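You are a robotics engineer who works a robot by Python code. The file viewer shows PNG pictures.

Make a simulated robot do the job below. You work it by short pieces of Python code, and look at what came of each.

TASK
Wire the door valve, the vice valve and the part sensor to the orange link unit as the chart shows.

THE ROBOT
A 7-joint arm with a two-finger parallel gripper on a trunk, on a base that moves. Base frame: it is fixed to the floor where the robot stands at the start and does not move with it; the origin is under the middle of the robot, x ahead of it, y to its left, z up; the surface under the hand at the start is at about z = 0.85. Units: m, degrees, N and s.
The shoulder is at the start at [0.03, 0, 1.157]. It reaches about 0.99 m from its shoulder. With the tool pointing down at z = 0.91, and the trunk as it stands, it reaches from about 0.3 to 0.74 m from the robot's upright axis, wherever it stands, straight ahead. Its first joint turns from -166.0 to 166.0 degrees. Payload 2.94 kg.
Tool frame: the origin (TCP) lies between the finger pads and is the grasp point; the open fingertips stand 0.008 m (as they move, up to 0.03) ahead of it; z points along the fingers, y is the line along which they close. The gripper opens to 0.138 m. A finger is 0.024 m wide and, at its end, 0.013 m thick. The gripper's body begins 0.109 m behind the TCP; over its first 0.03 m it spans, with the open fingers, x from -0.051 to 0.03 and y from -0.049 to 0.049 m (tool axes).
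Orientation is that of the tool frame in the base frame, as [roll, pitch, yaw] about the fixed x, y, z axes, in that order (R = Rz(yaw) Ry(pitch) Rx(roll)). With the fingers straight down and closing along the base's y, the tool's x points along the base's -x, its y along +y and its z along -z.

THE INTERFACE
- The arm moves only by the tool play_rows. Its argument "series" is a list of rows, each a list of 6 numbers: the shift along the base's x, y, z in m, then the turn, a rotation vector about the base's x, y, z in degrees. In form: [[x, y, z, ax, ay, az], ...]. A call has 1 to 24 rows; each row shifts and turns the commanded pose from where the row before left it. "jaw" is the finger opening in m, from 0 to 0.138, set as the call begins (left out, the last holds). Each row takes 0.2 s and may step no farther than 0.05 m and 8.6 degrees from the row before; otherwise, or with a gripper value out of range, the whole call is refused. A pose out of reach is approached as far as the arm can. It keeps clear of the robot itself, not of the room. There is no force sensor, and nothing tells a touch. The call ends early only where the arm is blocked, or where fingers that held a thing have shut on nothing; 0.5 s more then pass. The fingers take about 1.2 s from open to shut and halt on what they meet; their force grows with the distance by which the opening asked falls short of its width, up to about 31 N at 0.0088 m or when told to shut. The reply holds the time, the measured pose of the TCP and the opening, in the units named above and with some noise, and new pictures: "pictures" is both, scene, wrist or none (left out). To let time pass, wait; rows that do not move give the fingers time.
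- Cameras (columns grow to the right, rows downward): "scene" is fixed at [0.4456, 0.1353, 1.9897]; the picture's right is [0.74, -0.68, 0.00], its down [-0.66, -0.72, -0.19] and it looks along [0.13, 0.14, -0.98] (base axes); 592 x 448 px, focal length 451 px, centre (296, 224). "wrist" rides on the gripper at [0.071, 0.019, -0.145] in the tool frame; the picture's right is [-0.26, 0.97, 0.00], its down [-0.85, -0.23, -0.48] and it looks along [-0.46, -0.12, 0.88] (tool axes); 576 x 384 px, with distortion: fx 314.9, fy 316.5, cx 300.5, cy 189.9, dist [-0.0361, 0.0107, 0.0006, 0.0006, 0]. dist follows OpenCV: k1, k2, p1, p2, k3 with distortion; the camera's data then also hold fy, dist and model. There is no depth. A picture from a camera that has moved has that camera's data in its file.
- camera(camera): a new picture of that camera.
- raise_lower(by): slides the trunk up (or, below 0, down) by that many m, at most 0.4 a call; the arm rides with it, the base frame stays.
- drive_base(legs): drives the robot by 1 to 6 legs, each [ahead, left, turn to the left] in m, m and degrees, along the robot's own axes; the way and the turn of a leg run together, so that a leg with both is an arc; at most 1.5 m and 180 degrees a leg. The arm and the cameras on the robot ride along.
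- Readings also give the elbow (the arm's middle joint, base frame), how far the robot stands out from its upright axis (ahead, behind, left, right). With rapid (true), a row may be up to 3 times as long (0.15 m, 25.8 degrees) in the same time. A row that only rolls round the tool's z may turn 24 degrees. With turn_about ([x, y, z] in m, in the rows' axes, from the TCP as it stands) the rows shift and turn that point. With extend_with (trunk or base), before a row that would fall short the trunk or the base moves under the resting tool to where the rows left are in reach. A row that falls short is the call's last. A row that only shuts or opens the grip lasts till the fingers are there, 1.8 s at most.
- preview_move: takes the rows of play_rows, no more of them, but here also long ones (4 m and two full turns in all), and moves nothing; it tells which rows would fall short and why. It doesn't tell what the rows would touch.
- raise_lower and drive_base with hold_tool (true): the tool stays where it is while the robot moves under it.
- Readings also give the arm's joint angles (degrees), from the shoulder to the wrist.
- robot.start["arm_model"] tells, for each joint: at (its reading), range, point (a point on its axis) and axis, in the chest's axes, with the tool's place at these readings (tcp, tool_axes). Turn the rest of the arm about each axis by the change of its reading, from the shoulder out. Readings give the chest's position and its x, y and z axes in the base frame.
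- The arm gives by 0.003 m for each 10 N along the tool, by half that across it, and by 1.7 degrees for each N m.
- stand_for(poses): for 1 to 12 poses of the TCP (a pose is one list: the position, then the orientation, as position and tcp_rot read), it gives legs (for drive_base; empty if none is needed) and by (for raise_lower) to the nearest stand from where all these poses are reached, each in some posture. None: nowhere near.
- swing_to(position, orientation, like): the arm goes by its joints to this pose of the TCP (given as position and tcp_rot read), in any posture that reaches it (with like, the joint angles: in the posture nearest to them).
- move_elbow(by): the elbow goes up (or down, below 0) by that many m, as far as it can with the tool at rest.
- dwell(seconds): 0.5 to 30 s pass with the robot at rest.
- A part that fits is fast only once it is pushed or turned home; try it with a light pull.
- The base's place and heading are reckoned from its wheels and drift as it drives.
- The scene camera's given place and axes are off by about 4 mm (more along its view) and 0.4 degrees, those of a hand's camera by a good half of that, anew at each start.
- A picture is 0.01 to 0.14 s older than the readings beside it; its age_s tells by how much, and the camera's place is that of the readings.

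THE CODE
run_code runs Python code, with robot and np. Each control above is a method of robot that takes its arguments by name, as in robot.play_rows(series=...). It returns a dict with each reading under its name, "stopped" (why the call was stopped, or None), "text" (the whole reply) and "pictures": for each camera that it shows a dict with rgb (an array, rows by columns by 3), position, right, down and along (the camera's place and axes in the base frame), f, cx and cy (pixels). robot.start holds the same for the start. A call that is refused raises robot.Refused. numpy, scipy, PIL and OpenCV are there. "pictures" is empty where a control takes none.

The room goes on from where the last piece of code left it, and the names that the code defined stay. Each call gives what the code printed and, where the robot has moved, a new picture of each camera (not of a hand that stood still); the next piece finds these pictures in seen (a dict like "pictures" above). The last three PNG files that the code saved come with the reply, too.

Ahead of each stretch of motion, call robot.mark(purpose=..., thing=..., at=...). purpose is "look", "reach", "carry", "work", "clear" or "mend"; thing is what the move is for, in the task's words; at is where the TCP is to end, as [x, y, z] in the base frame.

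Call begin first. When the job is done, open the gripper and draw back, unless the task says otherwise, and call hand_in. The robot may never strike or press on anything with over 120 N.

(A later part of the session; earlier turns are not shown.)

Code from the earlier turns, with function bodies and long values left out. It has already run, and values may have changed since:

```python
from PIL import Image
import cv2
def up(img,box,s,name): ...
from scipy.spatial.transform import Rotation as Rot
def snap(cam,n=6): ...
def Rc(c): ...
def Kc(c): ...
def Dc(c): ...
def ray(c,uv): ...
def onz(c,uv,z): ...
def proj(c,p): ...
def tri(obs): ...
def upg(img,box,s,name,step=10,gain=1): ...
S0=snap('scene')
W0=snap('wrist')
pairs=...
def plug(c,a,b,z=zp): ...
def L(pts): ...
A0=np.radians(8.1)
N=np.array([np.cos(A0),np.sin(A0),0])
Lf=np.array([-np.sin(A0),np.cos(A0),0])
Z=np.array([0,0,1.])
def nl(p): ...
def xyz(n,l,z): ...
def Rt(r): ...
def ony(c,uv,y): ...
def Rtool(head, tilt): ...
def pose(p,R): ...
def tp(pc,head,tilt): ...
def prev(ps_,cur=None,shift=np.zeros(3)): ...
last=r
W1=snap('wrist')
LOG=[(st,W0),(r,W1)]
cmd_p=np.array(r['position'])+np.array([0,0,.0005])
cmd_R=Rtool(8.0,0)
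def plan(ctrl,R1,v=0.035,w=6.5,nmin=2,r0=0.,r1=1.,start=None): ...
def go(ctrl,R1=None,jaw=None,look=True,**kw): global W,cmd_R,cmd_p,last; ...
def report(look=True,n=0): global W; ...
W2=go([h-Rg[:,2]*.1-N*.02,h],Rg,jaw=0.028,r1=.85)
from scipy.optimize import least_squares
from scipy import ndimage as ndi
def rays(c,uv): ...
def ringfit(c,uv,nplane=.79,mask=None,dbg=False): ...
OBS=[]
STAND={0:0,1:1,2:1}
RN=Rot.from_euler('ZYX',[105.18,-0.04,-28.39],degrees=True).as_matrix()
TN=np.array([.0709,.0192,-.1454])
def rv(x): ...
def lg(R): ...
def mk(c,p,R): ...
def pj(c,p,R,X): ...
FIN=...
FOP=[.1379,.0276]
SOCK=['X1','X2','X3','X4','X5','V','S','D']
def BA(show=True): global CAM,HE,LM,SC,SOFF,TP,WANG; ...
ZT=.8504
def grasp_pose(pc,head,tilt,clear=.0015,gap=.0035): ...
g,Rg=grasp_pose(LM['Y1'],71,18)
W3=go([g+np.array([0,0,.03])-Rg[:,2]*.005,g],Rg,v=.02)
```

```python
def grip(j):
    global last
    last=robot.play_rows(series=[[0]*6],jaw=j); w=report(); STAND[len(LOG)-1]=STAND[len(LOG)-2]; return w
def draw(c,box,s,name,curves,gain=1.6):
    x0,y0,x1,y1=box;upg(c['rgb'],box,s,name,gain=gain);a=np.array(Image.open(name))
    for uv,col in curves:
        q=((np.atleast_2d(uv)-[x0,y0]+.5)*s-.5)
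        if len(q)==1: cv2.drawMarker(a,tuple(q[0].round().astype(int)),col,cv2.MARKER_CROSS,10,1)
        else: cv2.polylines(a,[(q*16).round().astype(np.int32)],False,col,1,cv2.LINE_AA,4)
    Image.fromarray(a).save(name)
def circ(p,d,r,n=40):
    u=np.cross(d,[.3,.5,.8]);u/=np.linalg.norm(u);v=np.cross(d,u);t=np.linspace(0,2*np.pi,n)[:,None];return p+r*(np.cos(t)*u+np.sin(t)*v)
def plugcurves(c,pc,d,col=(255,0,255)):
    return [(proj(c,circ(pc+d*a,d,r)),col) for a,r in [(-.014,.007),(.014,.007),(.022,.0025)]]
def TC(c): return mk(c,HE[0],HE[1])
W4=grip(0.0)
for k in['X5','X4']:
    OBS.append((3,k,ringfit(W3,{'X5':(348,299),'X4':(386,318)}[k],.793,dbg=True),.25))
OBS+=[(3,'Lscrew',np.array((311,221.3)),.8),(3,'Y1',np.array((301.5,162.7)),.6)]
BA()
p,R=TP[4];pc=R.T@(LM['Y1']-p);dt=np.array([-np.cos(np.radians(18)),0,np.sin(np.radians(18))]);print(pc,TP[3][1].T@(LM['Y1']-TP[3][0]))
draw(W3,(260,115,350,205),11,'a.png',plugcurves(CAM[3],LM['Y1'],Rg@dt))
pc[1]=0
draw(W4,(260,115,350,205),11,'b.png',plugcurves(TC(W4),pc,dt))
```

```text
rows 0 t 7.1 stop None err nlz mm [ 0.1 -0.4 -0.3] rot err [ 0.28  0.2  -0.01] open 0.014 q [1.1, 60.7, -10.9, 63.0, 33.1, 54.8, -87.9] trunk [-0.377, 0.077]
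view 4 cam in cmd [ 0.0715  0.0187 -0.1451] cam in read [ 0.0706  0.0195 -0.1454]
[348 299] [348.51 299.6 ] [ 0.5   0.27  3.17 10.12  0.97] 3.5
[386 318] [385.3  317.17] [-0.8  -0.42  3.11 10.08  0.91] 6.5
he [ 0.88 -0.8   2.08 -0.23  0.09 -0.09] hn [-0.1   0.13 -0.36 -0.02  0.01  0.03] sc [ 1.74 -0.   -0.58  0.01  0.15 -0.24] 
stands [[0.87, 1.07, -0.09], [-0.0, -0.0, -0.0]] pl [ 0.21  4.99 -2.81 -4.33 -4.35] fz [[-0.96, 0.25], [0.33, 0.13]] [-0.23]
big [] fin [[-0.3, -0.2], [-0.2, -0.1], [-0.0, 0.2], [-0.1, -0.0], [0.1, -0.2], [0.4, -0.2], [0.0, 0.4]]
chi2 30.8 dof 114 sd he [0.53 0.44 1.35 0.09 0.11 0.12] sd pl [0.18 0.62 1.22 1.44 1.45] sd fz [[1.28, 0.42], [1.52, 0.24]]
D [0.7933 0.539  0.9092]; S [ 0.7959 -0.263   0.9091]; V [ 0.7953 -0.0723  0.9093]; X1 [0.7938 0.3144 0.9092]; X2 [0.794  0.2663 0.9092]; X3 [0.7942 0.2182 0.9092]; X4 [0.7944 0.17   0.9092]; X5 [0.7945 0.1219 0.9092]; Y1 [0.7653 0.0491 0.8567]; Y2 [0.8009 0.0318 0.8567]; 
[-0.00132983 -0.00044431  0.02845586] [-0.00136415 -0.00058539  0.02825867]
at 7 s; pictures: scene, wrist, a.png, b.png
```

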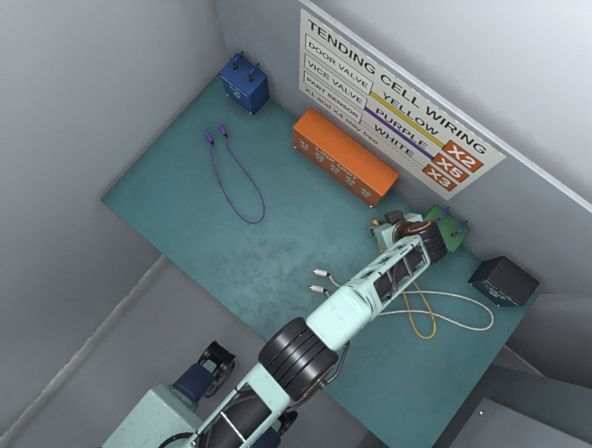

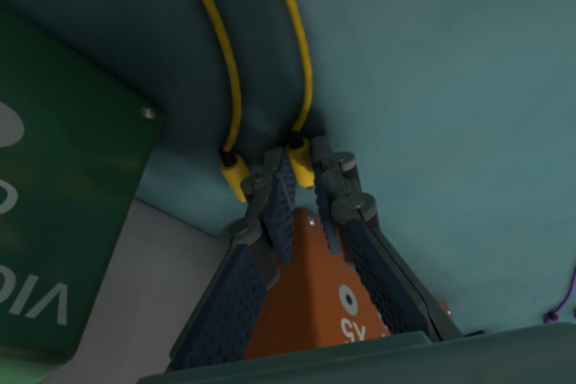

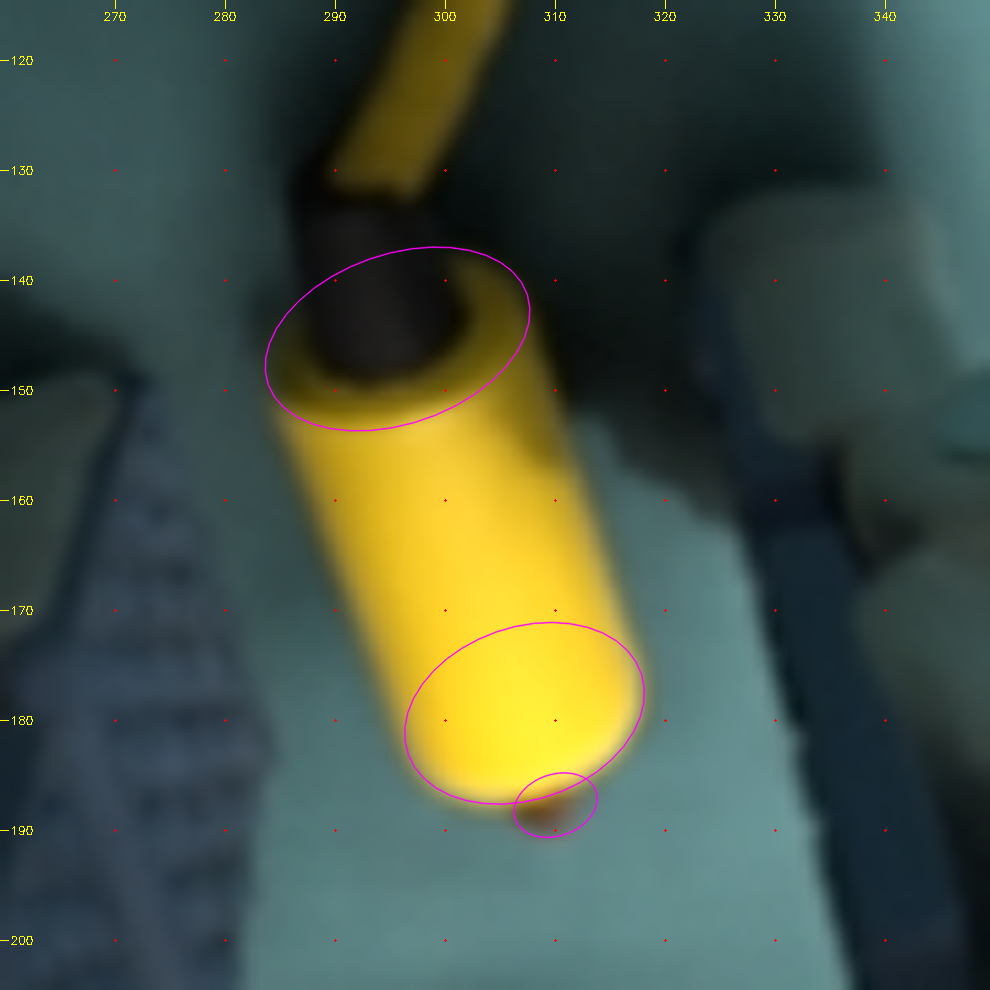

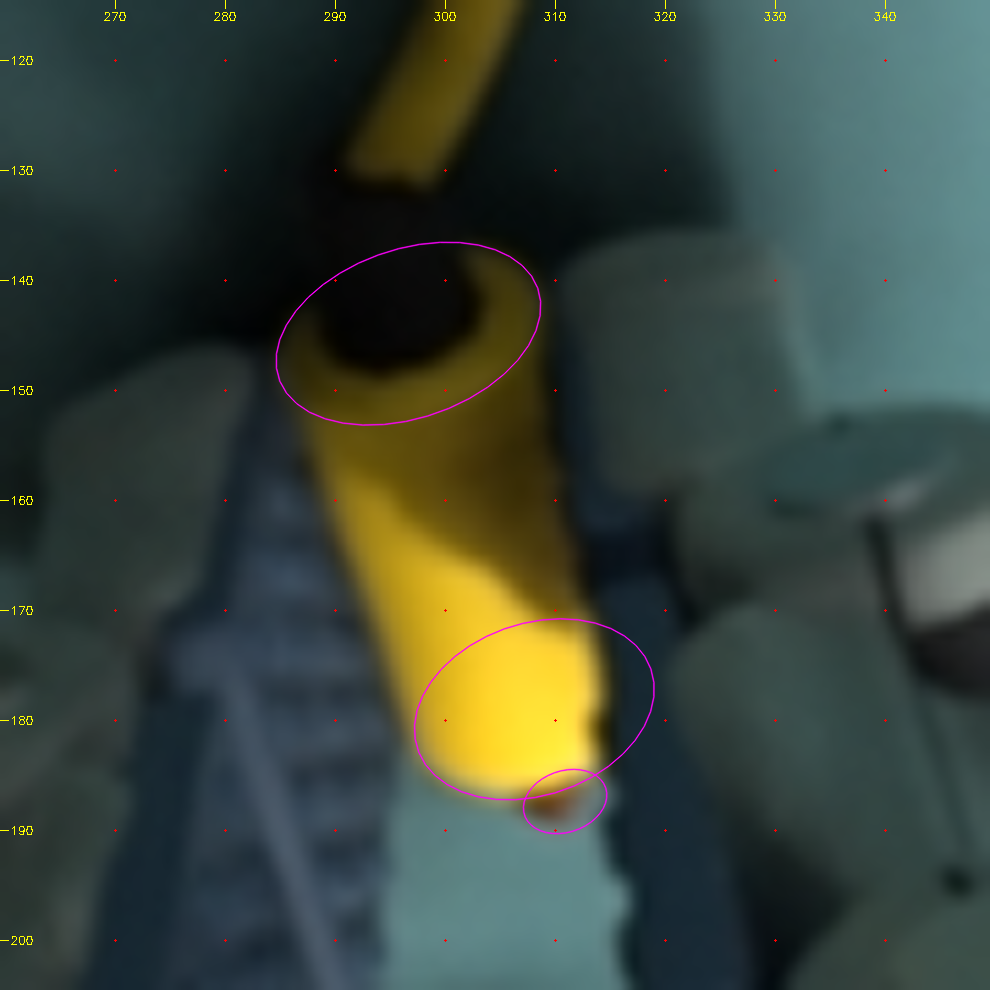

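```python
PC=pc.copy();DT=dt.copy();TILT=18
def tostand(p,s):
    so,Ro=SOFF[s];return Ro.T@(p-so)
def ins_pose(k,gap,s):
    # gap: pin tip to the face
    so,Ro=SOFF[s];R=Ro.T@Rtool(WANG,TILT);d=R@DT
    return tostand(LM[k],s)-d*(gap+.022)-R@PC,R
q,Rq=ins_pose('X2',.02,1);print(nl(q))
robot.mark(purpose='carry',thing='yellow plug to link unit X2',at=ins_pose('X2',0,1)[0].tolist())
W5=go([cmd_p+Z*.04-N*.005,xyz(.715,.11,.945),xyz(.715,q@Lf,.94),q],Rq,r0=.1,r1=.9);STAND[5]=1
draw(W5,(250,115,380,245),8,'a.png',plugcurves(TC(W5),PC,DT))
```

```text
[0.7419 0.2661 0.9358]
rows 15 t 10.6 stop None err nlz mm [-0.   0.3 -0.6] rot err [-0.05 -0.31 -0.04] open 0.014 q [-43.1, 57.6, -39.3, 71.7, 36.4, 45.0, 0.7] trunk [-0.377, 0.077]
view 5 cam in cmd [ 0.0718  0.0187 -0.1432] cam in read [ 0.0708  0.0182 -0.1442]
at 11 s; pictures: scene, wrist, a.png
```

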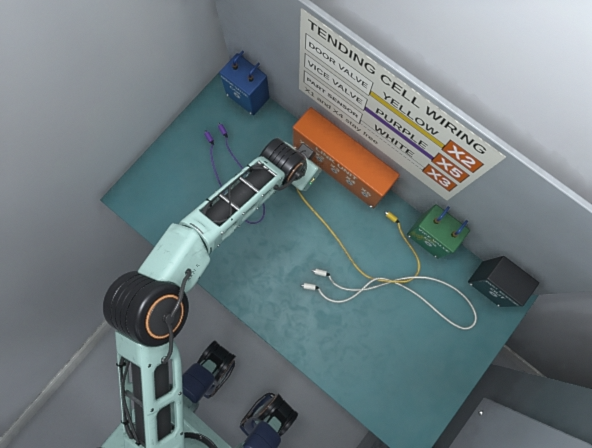

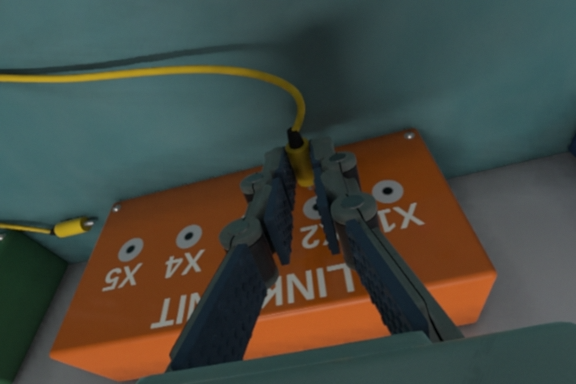

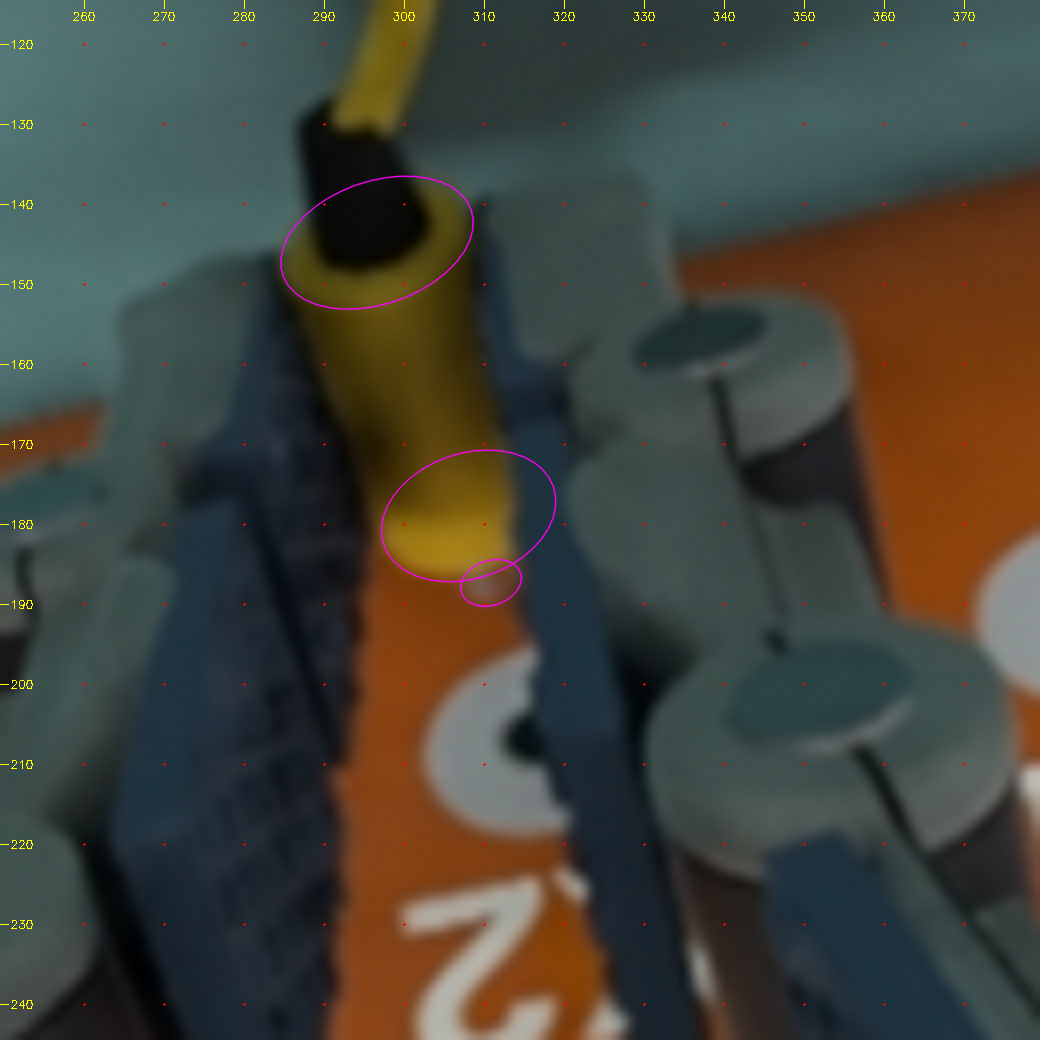

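```python
def camof(v):
    r_,c=LOG[v];so,Ro=SOFF[STAND[v]] if STAND[v]<len(SOFF) else SOFF[-1];R=Rt(r_);return mk(c,Ro@(np.array(r_['position'])+R@HE[0])+so,Ro@R@HE[1])
def fmask(U,V): return (U<312+(V-185)*.2)&(U>297-(V-185)*.1)&(V>193)
def addrings(v,ks,masks={}):
    c=camof(v)
    for k in ks:
        uv=ringfit(c,proj(c,LM[k]),LM[k]@N,mask=masks.get(k));uv=ringfit(c,uv,LM[k]@N,mask=masks.get(k),dbg=True);OBS.append((v,k,uv,.3 if k in masks else .2))
addrings(5,['X1','X2','X4','X5'],{'X2':fmask})
BA()
def rel(v,k):
    so,Ro=SOFF[STAND[v]];p,R=TP[v];p=Ro@p+so;R=Ro@R;tip=p+R@(PC+DT*.022);d=R@DT;a=np.radians(WANG);n_=np.array([np.cos(a),np.sin(a),0]);e=tip-LM[k]
    print('tip-socket mm (n,l,z)',np.round([e@n_*1e3,e@np.cross(Z,n_)*1e3,e[2]*1e3],2),'yaw,pitch',np.degrees([d@np.cross(Z,n_),d[2]]).round(2));return e
print(TP[4][1].T@(LM['Y1']-TP[4][0]),TP[3][1].T@(LM['Y1']-TP[3][0]))
rel(5,'X2')
S5=snap('scene')
upg(S5['rgb'],(290,195,490,340),6,'a.png',gain=1.3)
draw(W5,(270,115,335,200),14,'b.png',plugcurves(TC(W5),PC,DT),gain=2.5)
```

```text
[387.1 190.7] [387.09 190.72] [-0.    0.    3.22 10.24  0.98] 7.5
[316.9 206.7] [316.86 206.7 ] [ 0.   -0.    3.09 10.19  0.98] 2.7
[188.5 235.8] [188.46 235.83] [-0.   -0.    3.21 10.22  0.97] 2.2
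[130.2 249. ] [130.23 249.  ] [ 0.   -0.    3.23 10.25  0.98] 2.5
he [ 0.69 -0.6   2.07 -0.19  0.04 -0.18] hn [-0.09 -0.03 -0.19 -0.01  0.    0.04] sc [ 1.77  0.25 -0.81 -0.03  0.16 -0.33] 
stands [[1.06, 1.04, -0.1], [-0.0, -0.0, -0.0]] pl [ 0.31  4.86 -2.93 -4.29 -4.35] fz [[-0.92, 0.26], [0.39, 0.13]] [-0.23]
big [] fin [[-0.3, 0.1], [-0.3, 0.2], [-0.2, -0.0], [-0.3, -0.2], [-0.0, -0.2], [0.3, -0.3], [-0.1, 0.4]]
chi2 41.0 dof 128 sd he [0.48 0.36 1.09 0.09 0.09 0.09] sd pl [0.14 0.48 0.97 1.19 1.2 ] sd fz [[1.22, 0.38], [1.49, 0.23]]
D [0.7922 0.5387 0.9091]; S [ 0.7963 -0.2632  0.909 ]; V [ 0.7953 -0.0723  0.9092]; X1 [0.7932 0.3142 0.9091]; X2 [0.7934 0.2661 0.9091]; X3 [0.7937 0.2181 0.9091]; X4 [0.794  0.17   0.9091]; X5 [0.7942 0.1219 0.9091]; Y1 [0.7651 0.049  0.8567]; Y2 [0.8006 0.0317 0.8567]; 
[-0.00113116 -0.00034238  0.02843747] [-0.00127299 -0.0005335   0.0281729 ]
tip-socket mm (n,l,z) [-18.94   0.15  -0.8 ] yaw,pitch [-0.11  0.27]
at 11 s; pictures: a.png, b.png
```

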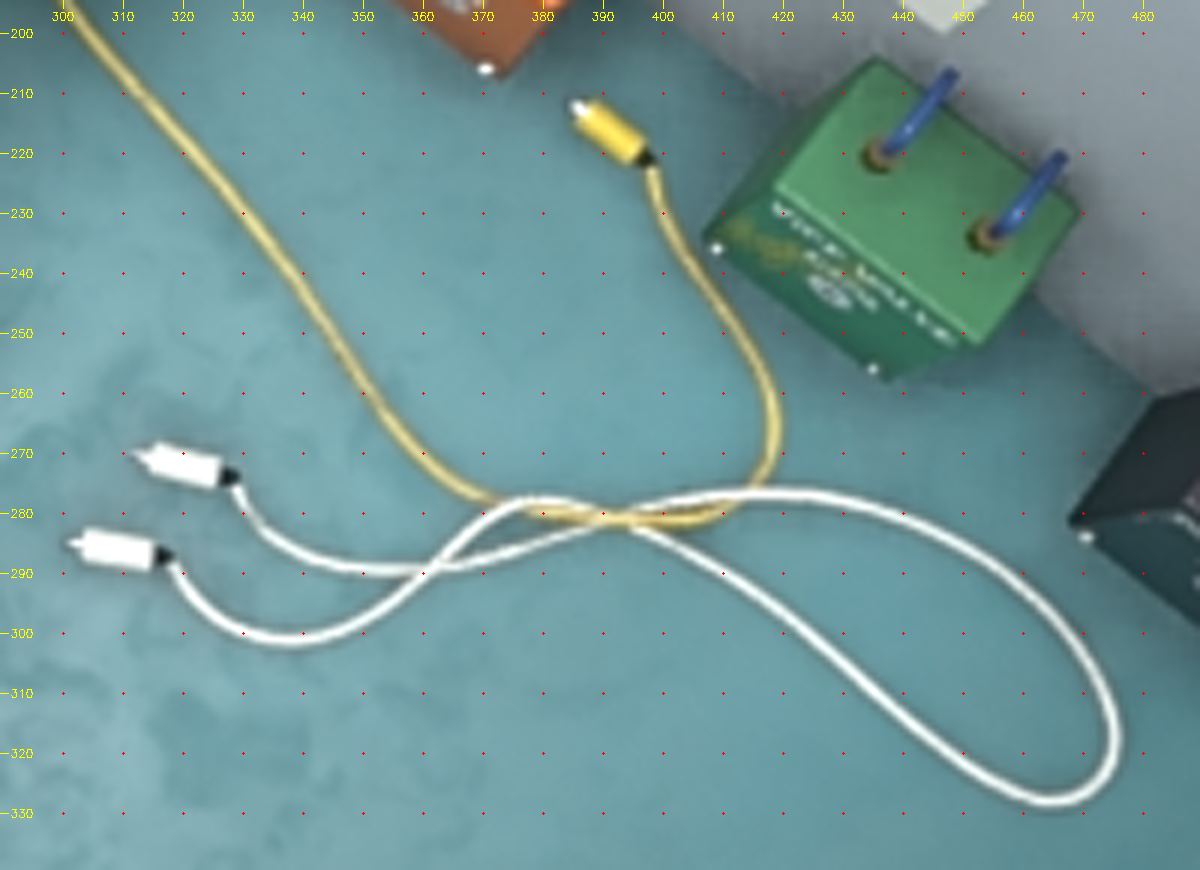

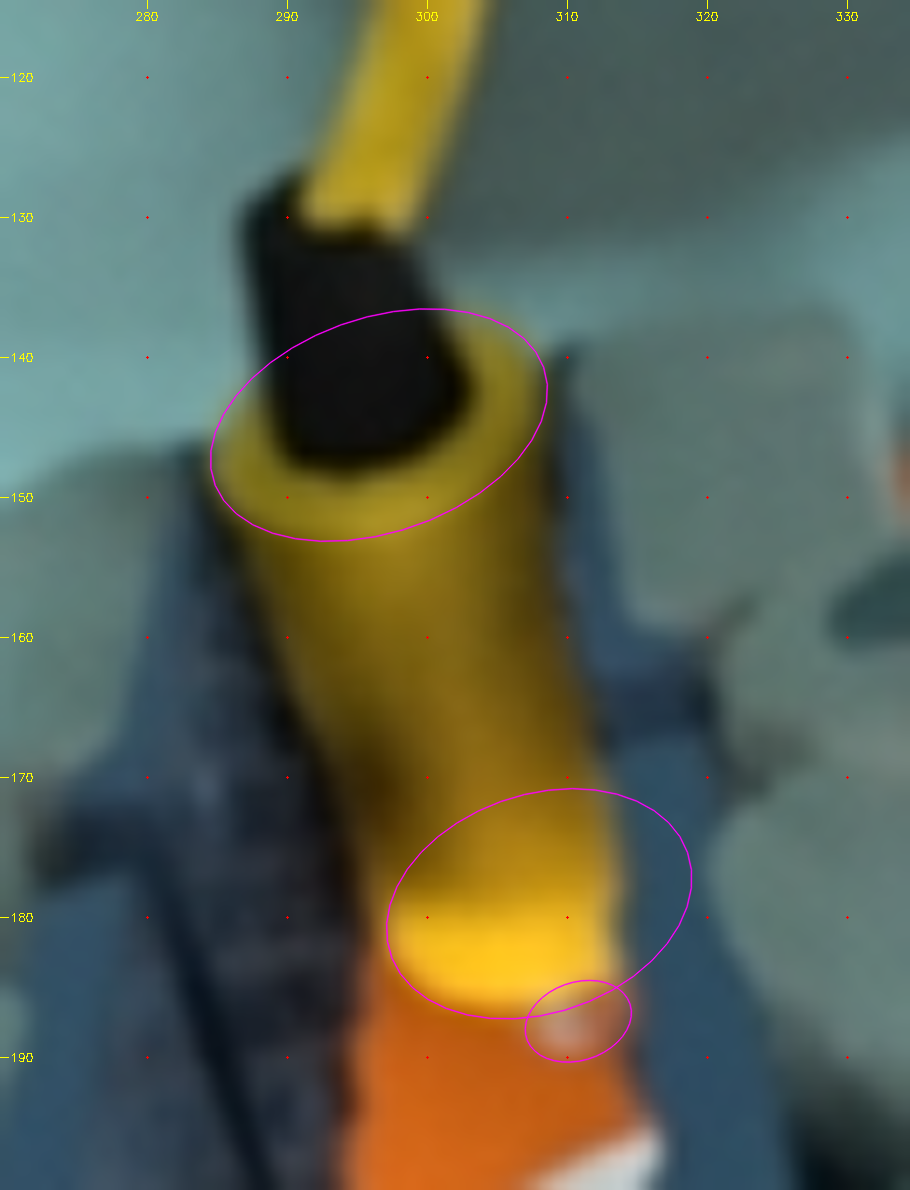

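```python
def axes(s):
    a=np.radians(WANG);n_=SOFF[s][1].T@np.array([np.cos(a),np.sin(a),0]);return n_,np.cross(Z,n_)
def step(dn,dl=0,dz=0,v=.005,**kw):
    s=STAND[len(LOG)-1];n_,l_=axes(s);w=go([cmd_p+(dn*n_+dl*l_+dz*Z)*1e-3],v=v,**kw);STAND[len(LOG)-1]=s;return w
def local(v,ks,masks={}):
    # quick tool pose from rings + readings, no global adjustment
    c=camof(v);r_,cw=LOG[v];so,Ro=SOFF[STAND[v]];ob=[]
    for k in ks:
        uv=ringfit(c,proj(c,LM[k]),LM[k]@N,mask=masks.get(k));ob.append((k,ringfit(c,uv,LM[k]@N,mask=masks.get(k))))
    def f(x):
        p=np.array(r_['position'])+x[:3]*1e-3;R=rv(x[3:])@Rt(r_)
        return np.concatenate([x[:3]/.5,x[3:]/.12,(p+R@(TN+[0,0,-.0002])-cw['position'])/5e-4,lg(R@RN@Rc(cw).T)/.07]+[(pj(cw,Ro@(p+R@HE[0])+so,Ro@R@HE[1],LM[k])-uv)/.2 for k,uv in ob])
    s=least_squares(f,np.zeros(6),method='lm');x=s.x
    while len(TP)<=v: TP.append(None)
    TP[v]=(np.array(r_['position'])+x[:3]*1e-3,rv(x[3:])@Rt(r_));print('chi2',round(2*s.cost,1),'tcp-cmd',(nl(TP[v][0]-cmd_p)*1e3))
robot.mark(purpose='work',thing='yellow plug into link unit X2',at=ins_pose('X2',-.008,1)[0].tolist())
w=step(23,-.1,.8)
local(6,['X1','X4','X5']);rel(6,'X2')
draw(w,(270,115,345,215),11,'b.png',plugcurves(TC(w),PC,DT),gain=2)
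```

```text
rows 8 t 12.7 stop None err nlz mm [-2.4  0.4 -0.6] rot err [-0.01  0.1  -0.01] open 0.014 q [-40.3, 60.6, -39.1, 64.4, 35.9, 48.6, 2.1] trunk [-0.377, 0.077]
view 6 cam in cmd [ 0.0722  0.0196 -0.1466] cam in read [ 0.07    0.0191 -0.1463]
chi2 7.9 tcp-cmd [-1.9 -0.  -0.4]
tip-socket mm (n,l,z) [1.67 0.03 0.54] yaw,pitch [-0.12 -0.05]
at 13 s; pictures: scene, wrist, b.png
```

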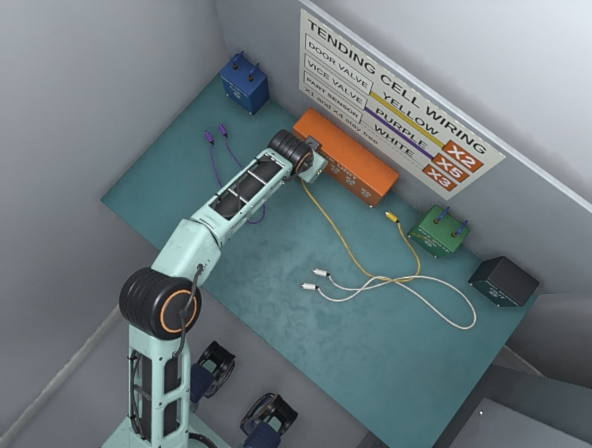

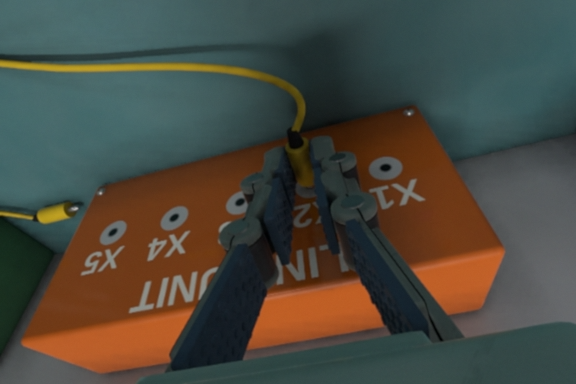

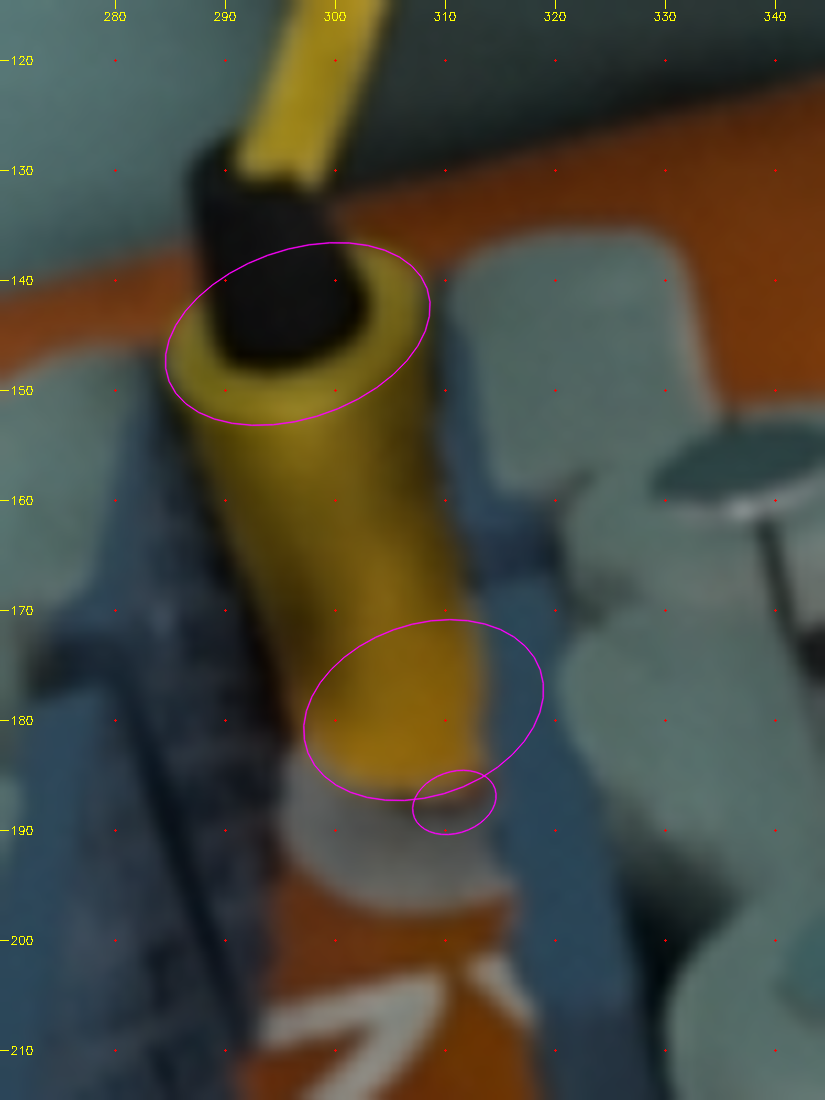

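```python
w=step(3,0,-.2,v=.002)
local(7,['X1','X4','X5']);rel(7,'X2')
draw(w,(270,115,345,215),11,'b.png',plugcurves(TC(w),PC,DT),gain=2)
```

```text
rows 2 t 13.3 stop None err nlz mm [-3.2  0.6  0.1] rot err [-0.17  0.48  0.16] open 0.014 q [-39.9, 61.0, -39.0, 63.6, 35.9, 49.3, 2.3] trunk [-0.377, 0.077]
view 7 cam in cmd [ 0.0742  0.0192 -0.1467] cam in read [ 0.0724  0.0187 -0.145 ]
chi2 10.5 tcp-cmd [-3.5  0.1 -0.8]
tip-socket mm (n,l,z) [ 2.89  0.19 -0.25] yaw,pitch [-0.06 -0.38]
at 13 s; pictures: scene, wrist, b.png
```

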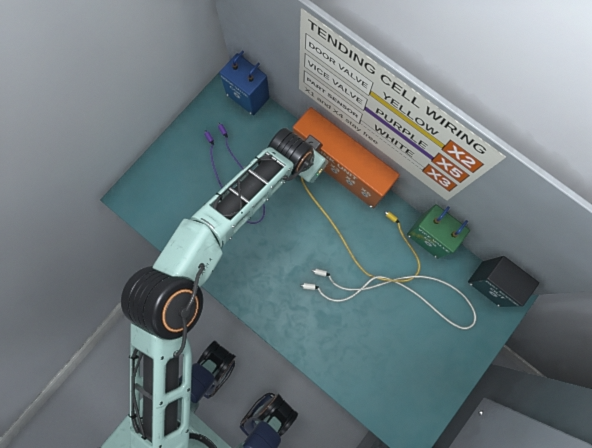

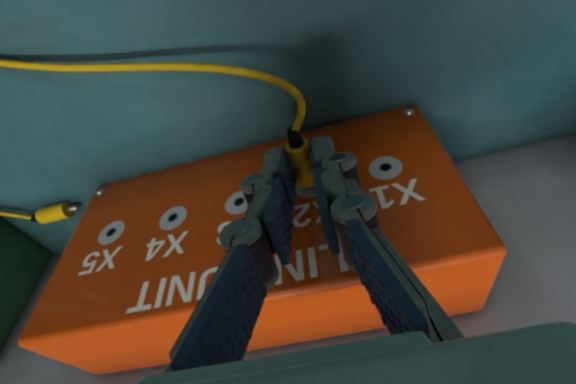

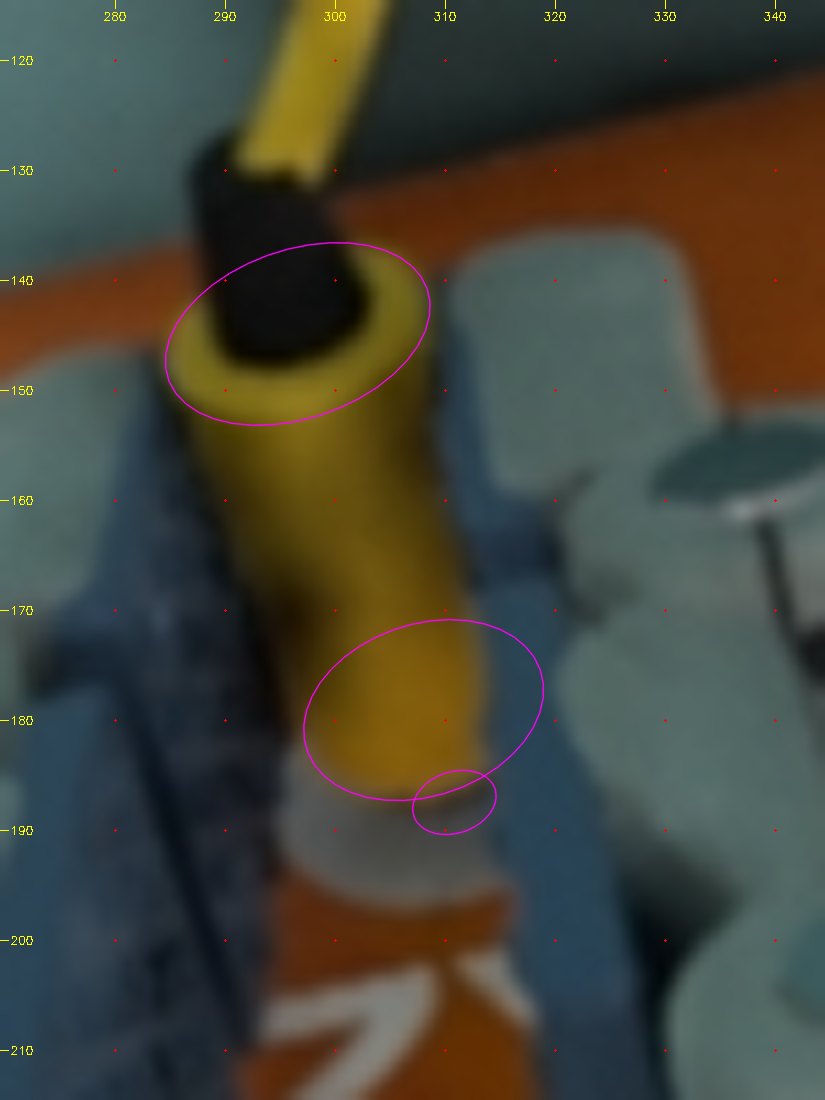

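```python
addrings(6,['X1','X4','X5']);addrings(7,['X1','X4','X5'])
BA()
for v in(5,6,7):rel(v,'X2')
ims=[]
for v in (5,6,7):
    c=CAM[v];n_,l_=axes(1)
    draw(c,(292,172,324,204),14,'t.png',[],gain=2.2);a=np.array(Image.open('t.png'))
    draw(c,(292,172,324,204),14,'t.png',[(proj(c,circ(LM['X2'],n_,r)),(0,255,0)) for r in(.0032,.0102)]+plugcurves(TC(c),PC,DT),gain=2.2);ims.append(np.vstack([a,np.array(Image.open('t.png'))]))
Image.fromarray(np.hstack(ims)).save('t.png')
upg(LOG[7][1]['rgb'],(20,185,100,235),14,'a.png',gain=2)
```

```text
[385.1 167.4] [385.13 167.4 ] [-0.   -0.    3.22 10.2   0.99] 4.7
[173.9 217.4] [173.88 217.4 ] [ 0.   -0.    3.2  10.23  0.97] 2.8
[112.7 232. ] [112.66 231.96] [-0.   -0.    3.23 10.22  0.98] 2.8
[385.1 166.9] [385.11 166.89] [-0.000e+00 -1.000e-02  3.220e+00  1.019e+01  9.900e-01] 4.7
[172.4 217.2] [172.39 217.22] [ 0.    0.    3.18 10.16  0.97] 2.7
[110.8 231.9] [110.76 231.88] [ 0.    0.    3.22 10.15  0.97] 2.8
he [ 0.71 -0.65  2.41 -0.22  0.05 -0.16] hn [-0.02 -0.07 -0.21 -0.04 -0.03  0.03] sc [ 1.86  0.14 -1.21 -0.01  0.15 -0.31] 
stands [[0.98, 0.91, -0.09], [-0.0, -0.0, -0.0]] pl [ 0.29  4.86 -3.06 -4.46 -4.52] fz [[-0.8, 0.19], [0.45, 0.11]] [-0.24]
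big [] fin [[-0.3, -0.0], [-0.2, 0.1], [-0.2, 0.0], [-0.2, -0.2], [-0.0, -0.2], [0.3, -0.3], [-0.1, 0.4]]
chi2 55.5 dof 152 sd he [0.47 0.33 1.04 0.08 0.08 0.08] sd pl [0.12 0.44 0.94 1.15 1.16] sd fz [[1.21, 0.38], [1.49, 0.23]]
D [0.7924 0.5389 0.909 ]; S [ 0.7962 -0.2628  0.9089]; V [ 0.7953 -0.0721  0.9091]; X1 [0.7933 0.3144 0.9089]; X2 [0.7935 0.2662 0.9089]; X3 [0.7938 0.2183 0.9089]; X4 [0.794  0.1701 0.9089]; X5 [0.7942 0.1221 0.909 ]; Y1 [0.7651 0.0492 0.8565]; Y2 [0.8006 0.0319 0.8565]; 
tip-socket mm (n,l,z) [-19.18   0.19  -0.52] yaw,pitch [-0.07  0.26]
tip-socket mm (n,l,z) [1.42 0.08 0.83] yaw,pitch [-0.08 -0.07]
tip-socket mm (n,l,z) [2.63 0.24 0.05] yaw,pitch [-0.02 -0.4 ]
at 13 s; pictures: t.png, a.png
```

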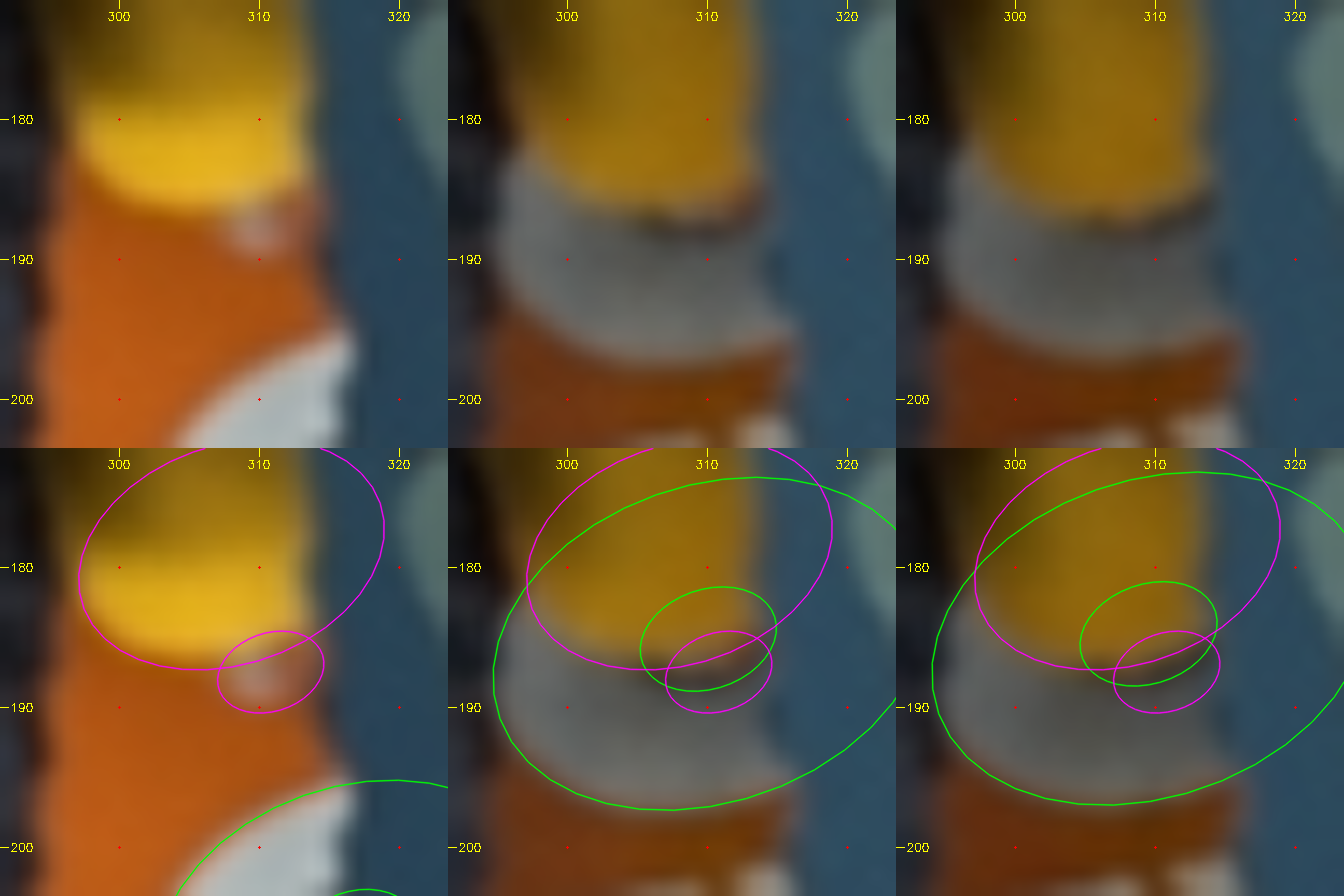

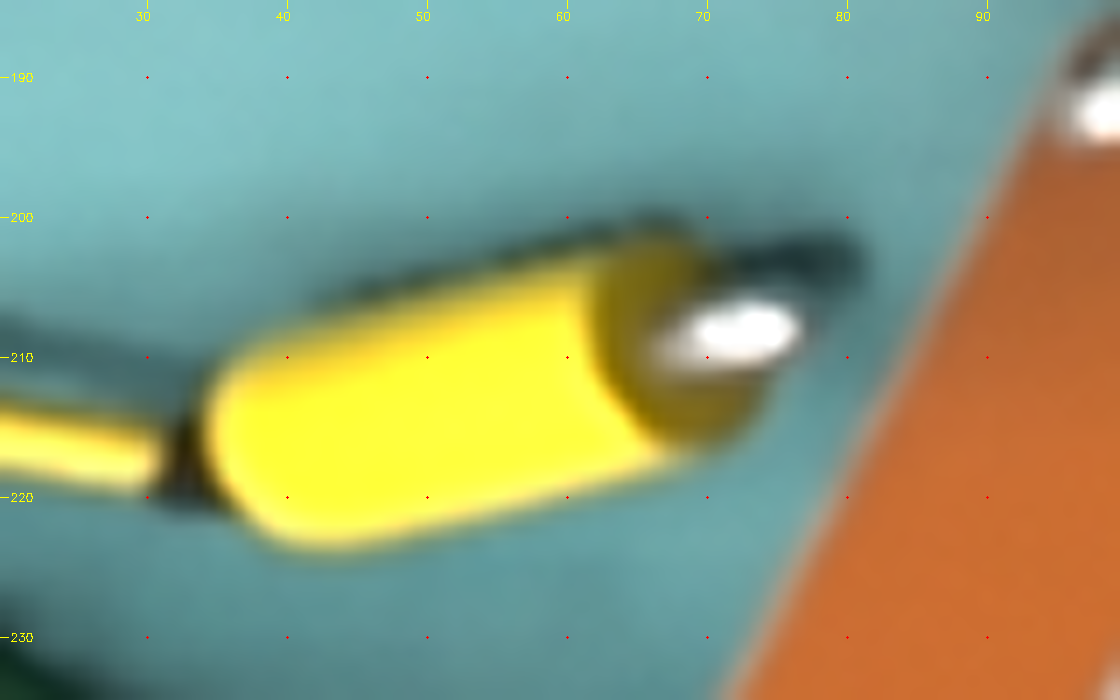

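```python
def chk(k,ks,name='b.png',masks={}):
    v=len(LOG)-1;local(v,ks,masks);e=rel(v,k);w=LOG[v][1]
    draw(w,(270,115,345,215),9,name,plugcurves(TC(w),PC,DT),gain=2);return e
w=step(3,0,-.3,v=.002)
chk('X2',['X1','X4','X5'])
```

```text
rows 2 t 14.1 stop None err nlz mm [-5.   0.7 -0.4] rot err [-0.18  0.58  0.06] open 0.014 q [-39.5, 61.5, -38.9, 62.6, 35.8, 49.9, 2.4] trunk [-0.377, 0.077]
view 8 cam in cmd [ 0.0741  0.0192 -0.1485] cam in read [ 0.0707  0.0184 -0.1467]
chi2 8.7 tcp-cmd [-5.3  0.2 -0.5]
tip-socket mm (n,l,z) [ 3.94  0.26 -0.26] yaw,pitch [ 0.   -0.58]
at 14 s; pictures: scene, wrist, b.png
```

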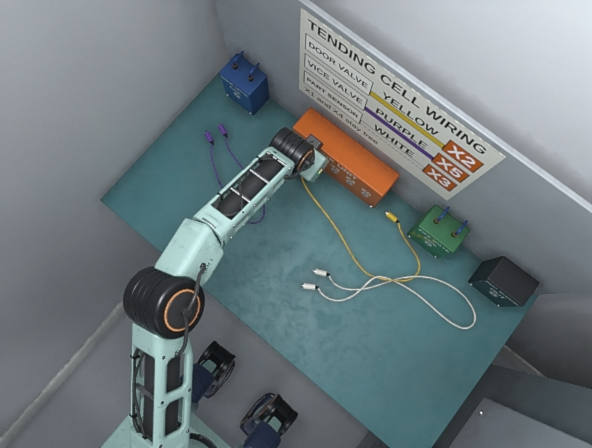

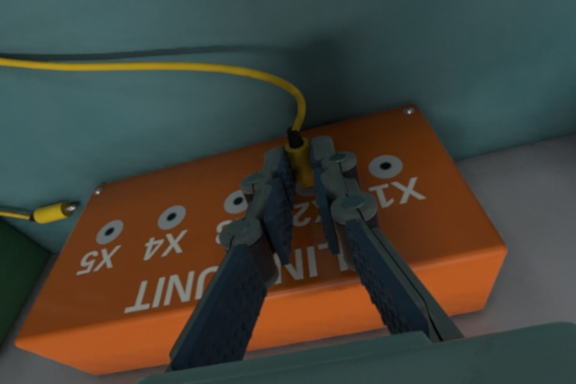

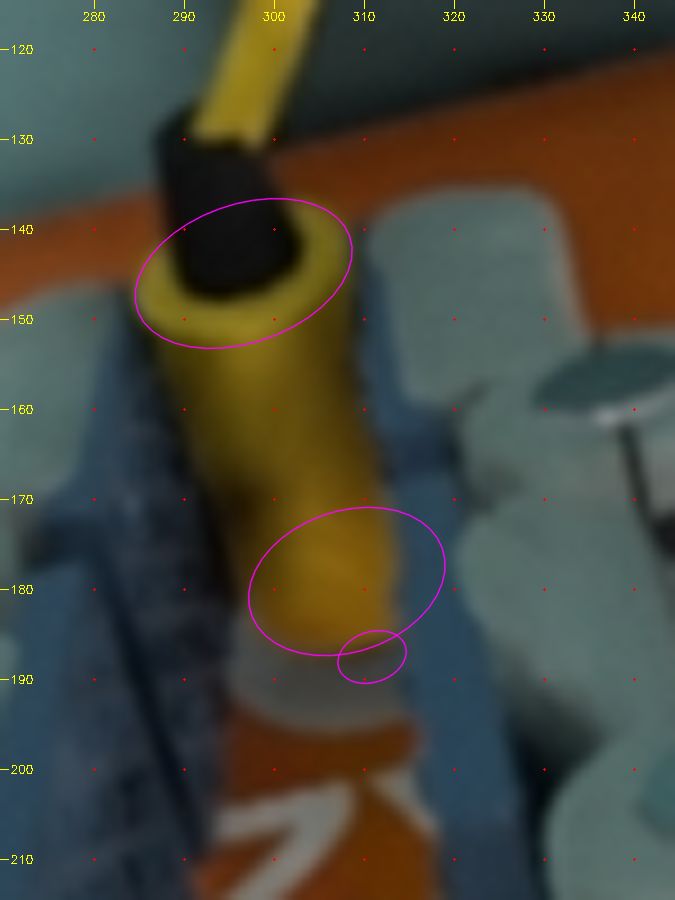

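```python
wn=snap('wrist')
for k in['X1','X4','X5']:
    c=camof(8);c2=dict(c);c2['rgb']=wn['rgb']
    print(k,ringfit(c,proj(c,LM[k]),LM[k]@N).round(2),ringfit(c2,proj(c,LM[k]),LM[k]@N).round(2))
def slip(a,b,box=(286,138,306,153)):
    x0,y0,x1,y1=box;U,V=np.meshgrid(np.arange(x0,x1),np.arange(y0,y1));A=a['rgb'][y0:y1,x0:x1,0];B=ndi.spline_filter(b['rgb'][...,0])
    def f(x):
        q=ndi.map_coordinates(B,[V+x[1],U+x[0]],prefilter=False).ravel();M=np.c_[q,np.ones_like(q)];return M@np.linalg.lstsq(M,A.ravel(),rcond=None)[0]-A.ravel()
    return least_squares(f,[.01,.01]).x.round(2)
for w_ in [LOG[6][1],LOG[7][1],LOG[8][1],wn]: print('plug',slip(W5,w_),'finger',slip(W5,w_,(322,150,352,170)))
for v in range(2,9):print(v,LOG[v][0]['chest position'],LOG[v][0]['chest axes'][2],LOG[v][0]['robot x, y, heading'])
print(last['text'])
```

```text
X1 [385.12 165.75] [385.12 165.75]
X4 [171.17 216.52] [171.18 216.52]
X5 [109.23 231.27] [109.22 231.27]
plug [-0.06 -0.07] finger [ 0.04 -0.17]
plug [ 0.01 -0.37] finger [ 0.04 -0.17]
plug [ 0.02 -0.5 ] finger [ 0.06 -0.21]
plug [ 0.03 -0.5 ] finger [ 0.04 -0.19]
2 [0.0486, 0.0493, 1.1567] [-0.0001, 0.0, 1.0] [0.0484, 0.0508, 8.1]
3 [0.0488, 0.0493, 1.1567] [0.0001, 0.0, 1.0] [0.0484, 0.0508, 8.1]
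4 [0.0487, 0.0493, 1.1567] [0.0, 0.0, 1.0] [0.0484, 0.0508, 8.1]
5 [0.0487, 0.0493, 1.1563] [0.0, 0.0, 1.0] [0.0484, 0.0508, 8.1]
6 [0.0481, 0.0492, 1.1563] [-0.0006, -0.0001, 1.0] [0.0483, 0.0508, 8.1]
7 [0.0481, 0.0492, 1.1563] [-0.0007, -0.0001, 1.0] [0.0483, 0.0508, 8.1]
8 [0.0475, 0.0477, 1.1559] [-0.0013, -0.0002, 1.0] [0.0483, 0.0508, 8.1]
time: 14.1
position: [0.7207, 0.3721, 0.9357]
tcp_rot: [-179.9, 17.4, -171.6]
opening: 0.014
joint angles: [-39.5, 61.5, -38.9, 62.6, 35.8, 49.9, 2.4]
elbow: [0.3167, 0.2813, 1.3046]
joints allow a turn about the tool's z of: [180.0, -210.0]
trunk travel left (down, up): [-0.377, 0.077]
robot x, y, heading: [0.0483, 0.0508, 8.1]
stands out: [0.73, 0.283, 0.283, 0.283]
chest position: [0.0475, 0.0477, 1.1559]
chest axes: [[0.9903, 0.1392, 0.0013], [-0.1392, 0.9903, 0.0], [-0.0013, -0.0002, 1.0]]
at 14 s; pictures: none, as the robot has not moved
```

```python
w=step(3.5,0,0,v=.002)
chk('X2',['X1','X4','X5']);print(slip(W5,w),last['chest axes'][2])
```

```text
rows 2 t 14.8 stop None err nlz mm [-5.1  0.  -0.3] rot err [-0.2   0.68  0.06] open 0.014 q [-38.9, 62.1, -38.8, 61.1, 35.8, 50.6, 2.7] trunk [-0.377, 0.077]
view 9 cam in cmd [ 0.0733  0.0192 -0.1464] cam in read [ 0.0701  0.0191 -0.1443]
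chi2 8.4 tcp-cmd [-4.5  0.3 -1.1]
tip-socket mm (n,l,z) [ 8.18  0.3  -0.9 ] yaw,pitch [-0.04 -0.7 ]
[ 0.05 -0.78] [-0.0009, -0.0001, 1.0]
at 15 s; pictures: scene, wrist, b.png
```

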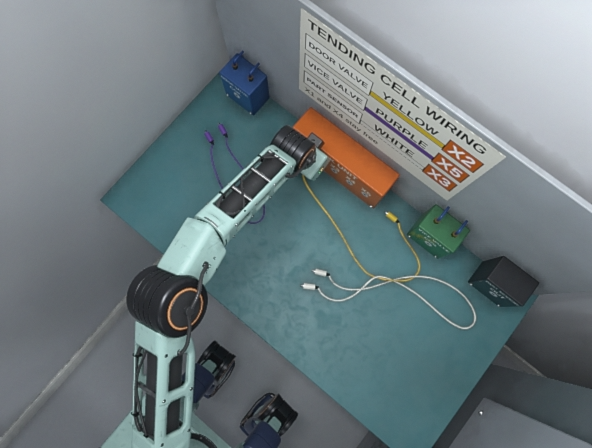

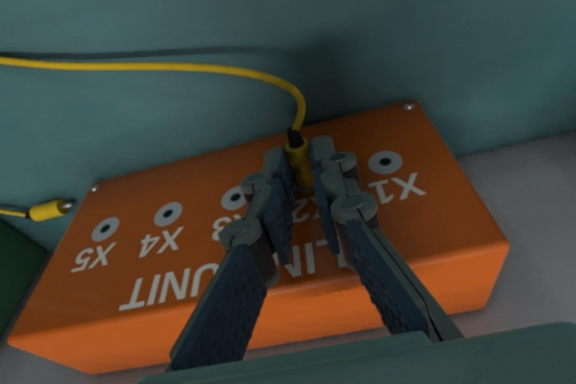

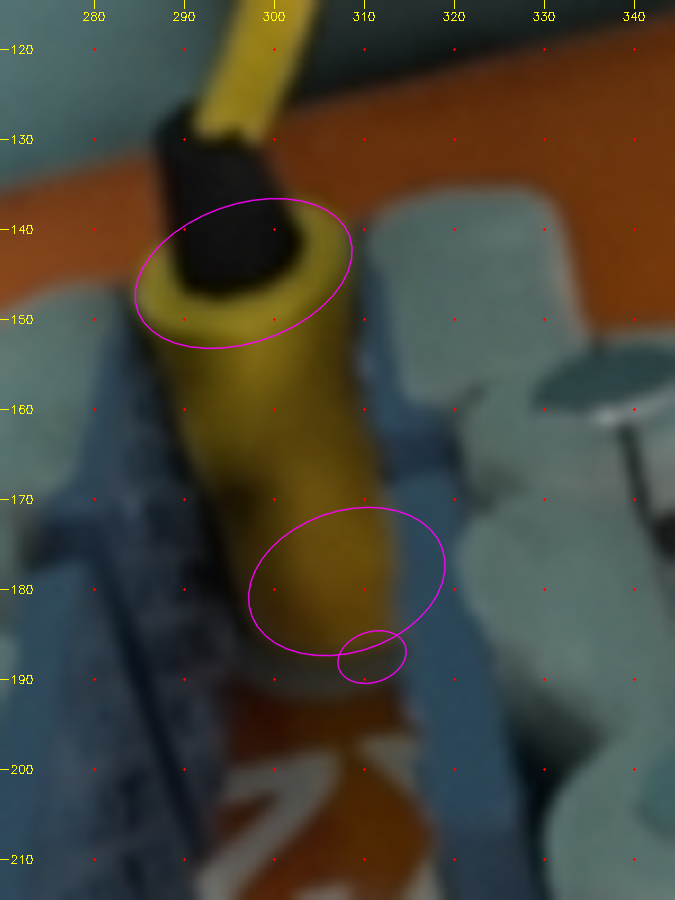

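```python
w=step(1.5,0,0,v=.002)
chk('X2',['X1','X4','X5'],'a.png');print(slip(W5,w),last['chest axes'][2])
lag=-(TP[len(LOG)-1][0]-cmd_p)@N*1e3
w=step(-(lag+2.5),0,0,v=.004)
chk('X2',['X1','X4','X5']);print(slip(W5,w),last['chest axes'][2])
```

```text
rows 2 t 15.2 stop None err nlz mm [-6.6  0.  -0.2] rot err [-0.23  0.88  0.06] open 0.014 q [-38.8, 62.2, -38.8, 60.8, 35.7, 50.8, 2.8] trunk [-0.377, 0.077]
view 10 cam in cmd [ 0.0744  0.0192 -0.1469] cam in read [ 0.0703  0.0191 -0.1441]
chi2 10.5 tcp-cmd [-5.9  0.3 -1. ]
tip-socket mm (n,l,z) [ 8.22  0.31 -0.92] yaw,pitch [-0.04 -0.81]
[ 0.04 -0.77] [-0.0011, -0.0002, 1.0]
rows 4 t 16.3 stop None err nlz mm [ 1.3 -0.1 -0.3] rot err [ 0.06 -0.4   0.09] open 0.014 q [-39.8, 61.0, -38.7, 63.7, 35.8, 48.2, 2.1] trunk [-0.377, 0.077]
view 11 cam in cmd [ 0.0689  0.0208 -0.1426] cam in read [ 0.069   0.021  -0.1438]
chi2 25.9 tcp-cmd [ 2.   0.3 -1.2]
tip-socket mm (n,l,z) [ 8.28  0.28 -0.46] yaw,pitch [-0.04  0.42]
[ 0.06 -0.42] [0.0007, 0.0003, 1.0]
at 16 s; pictures: scene, wrist, a.png, b.png
```

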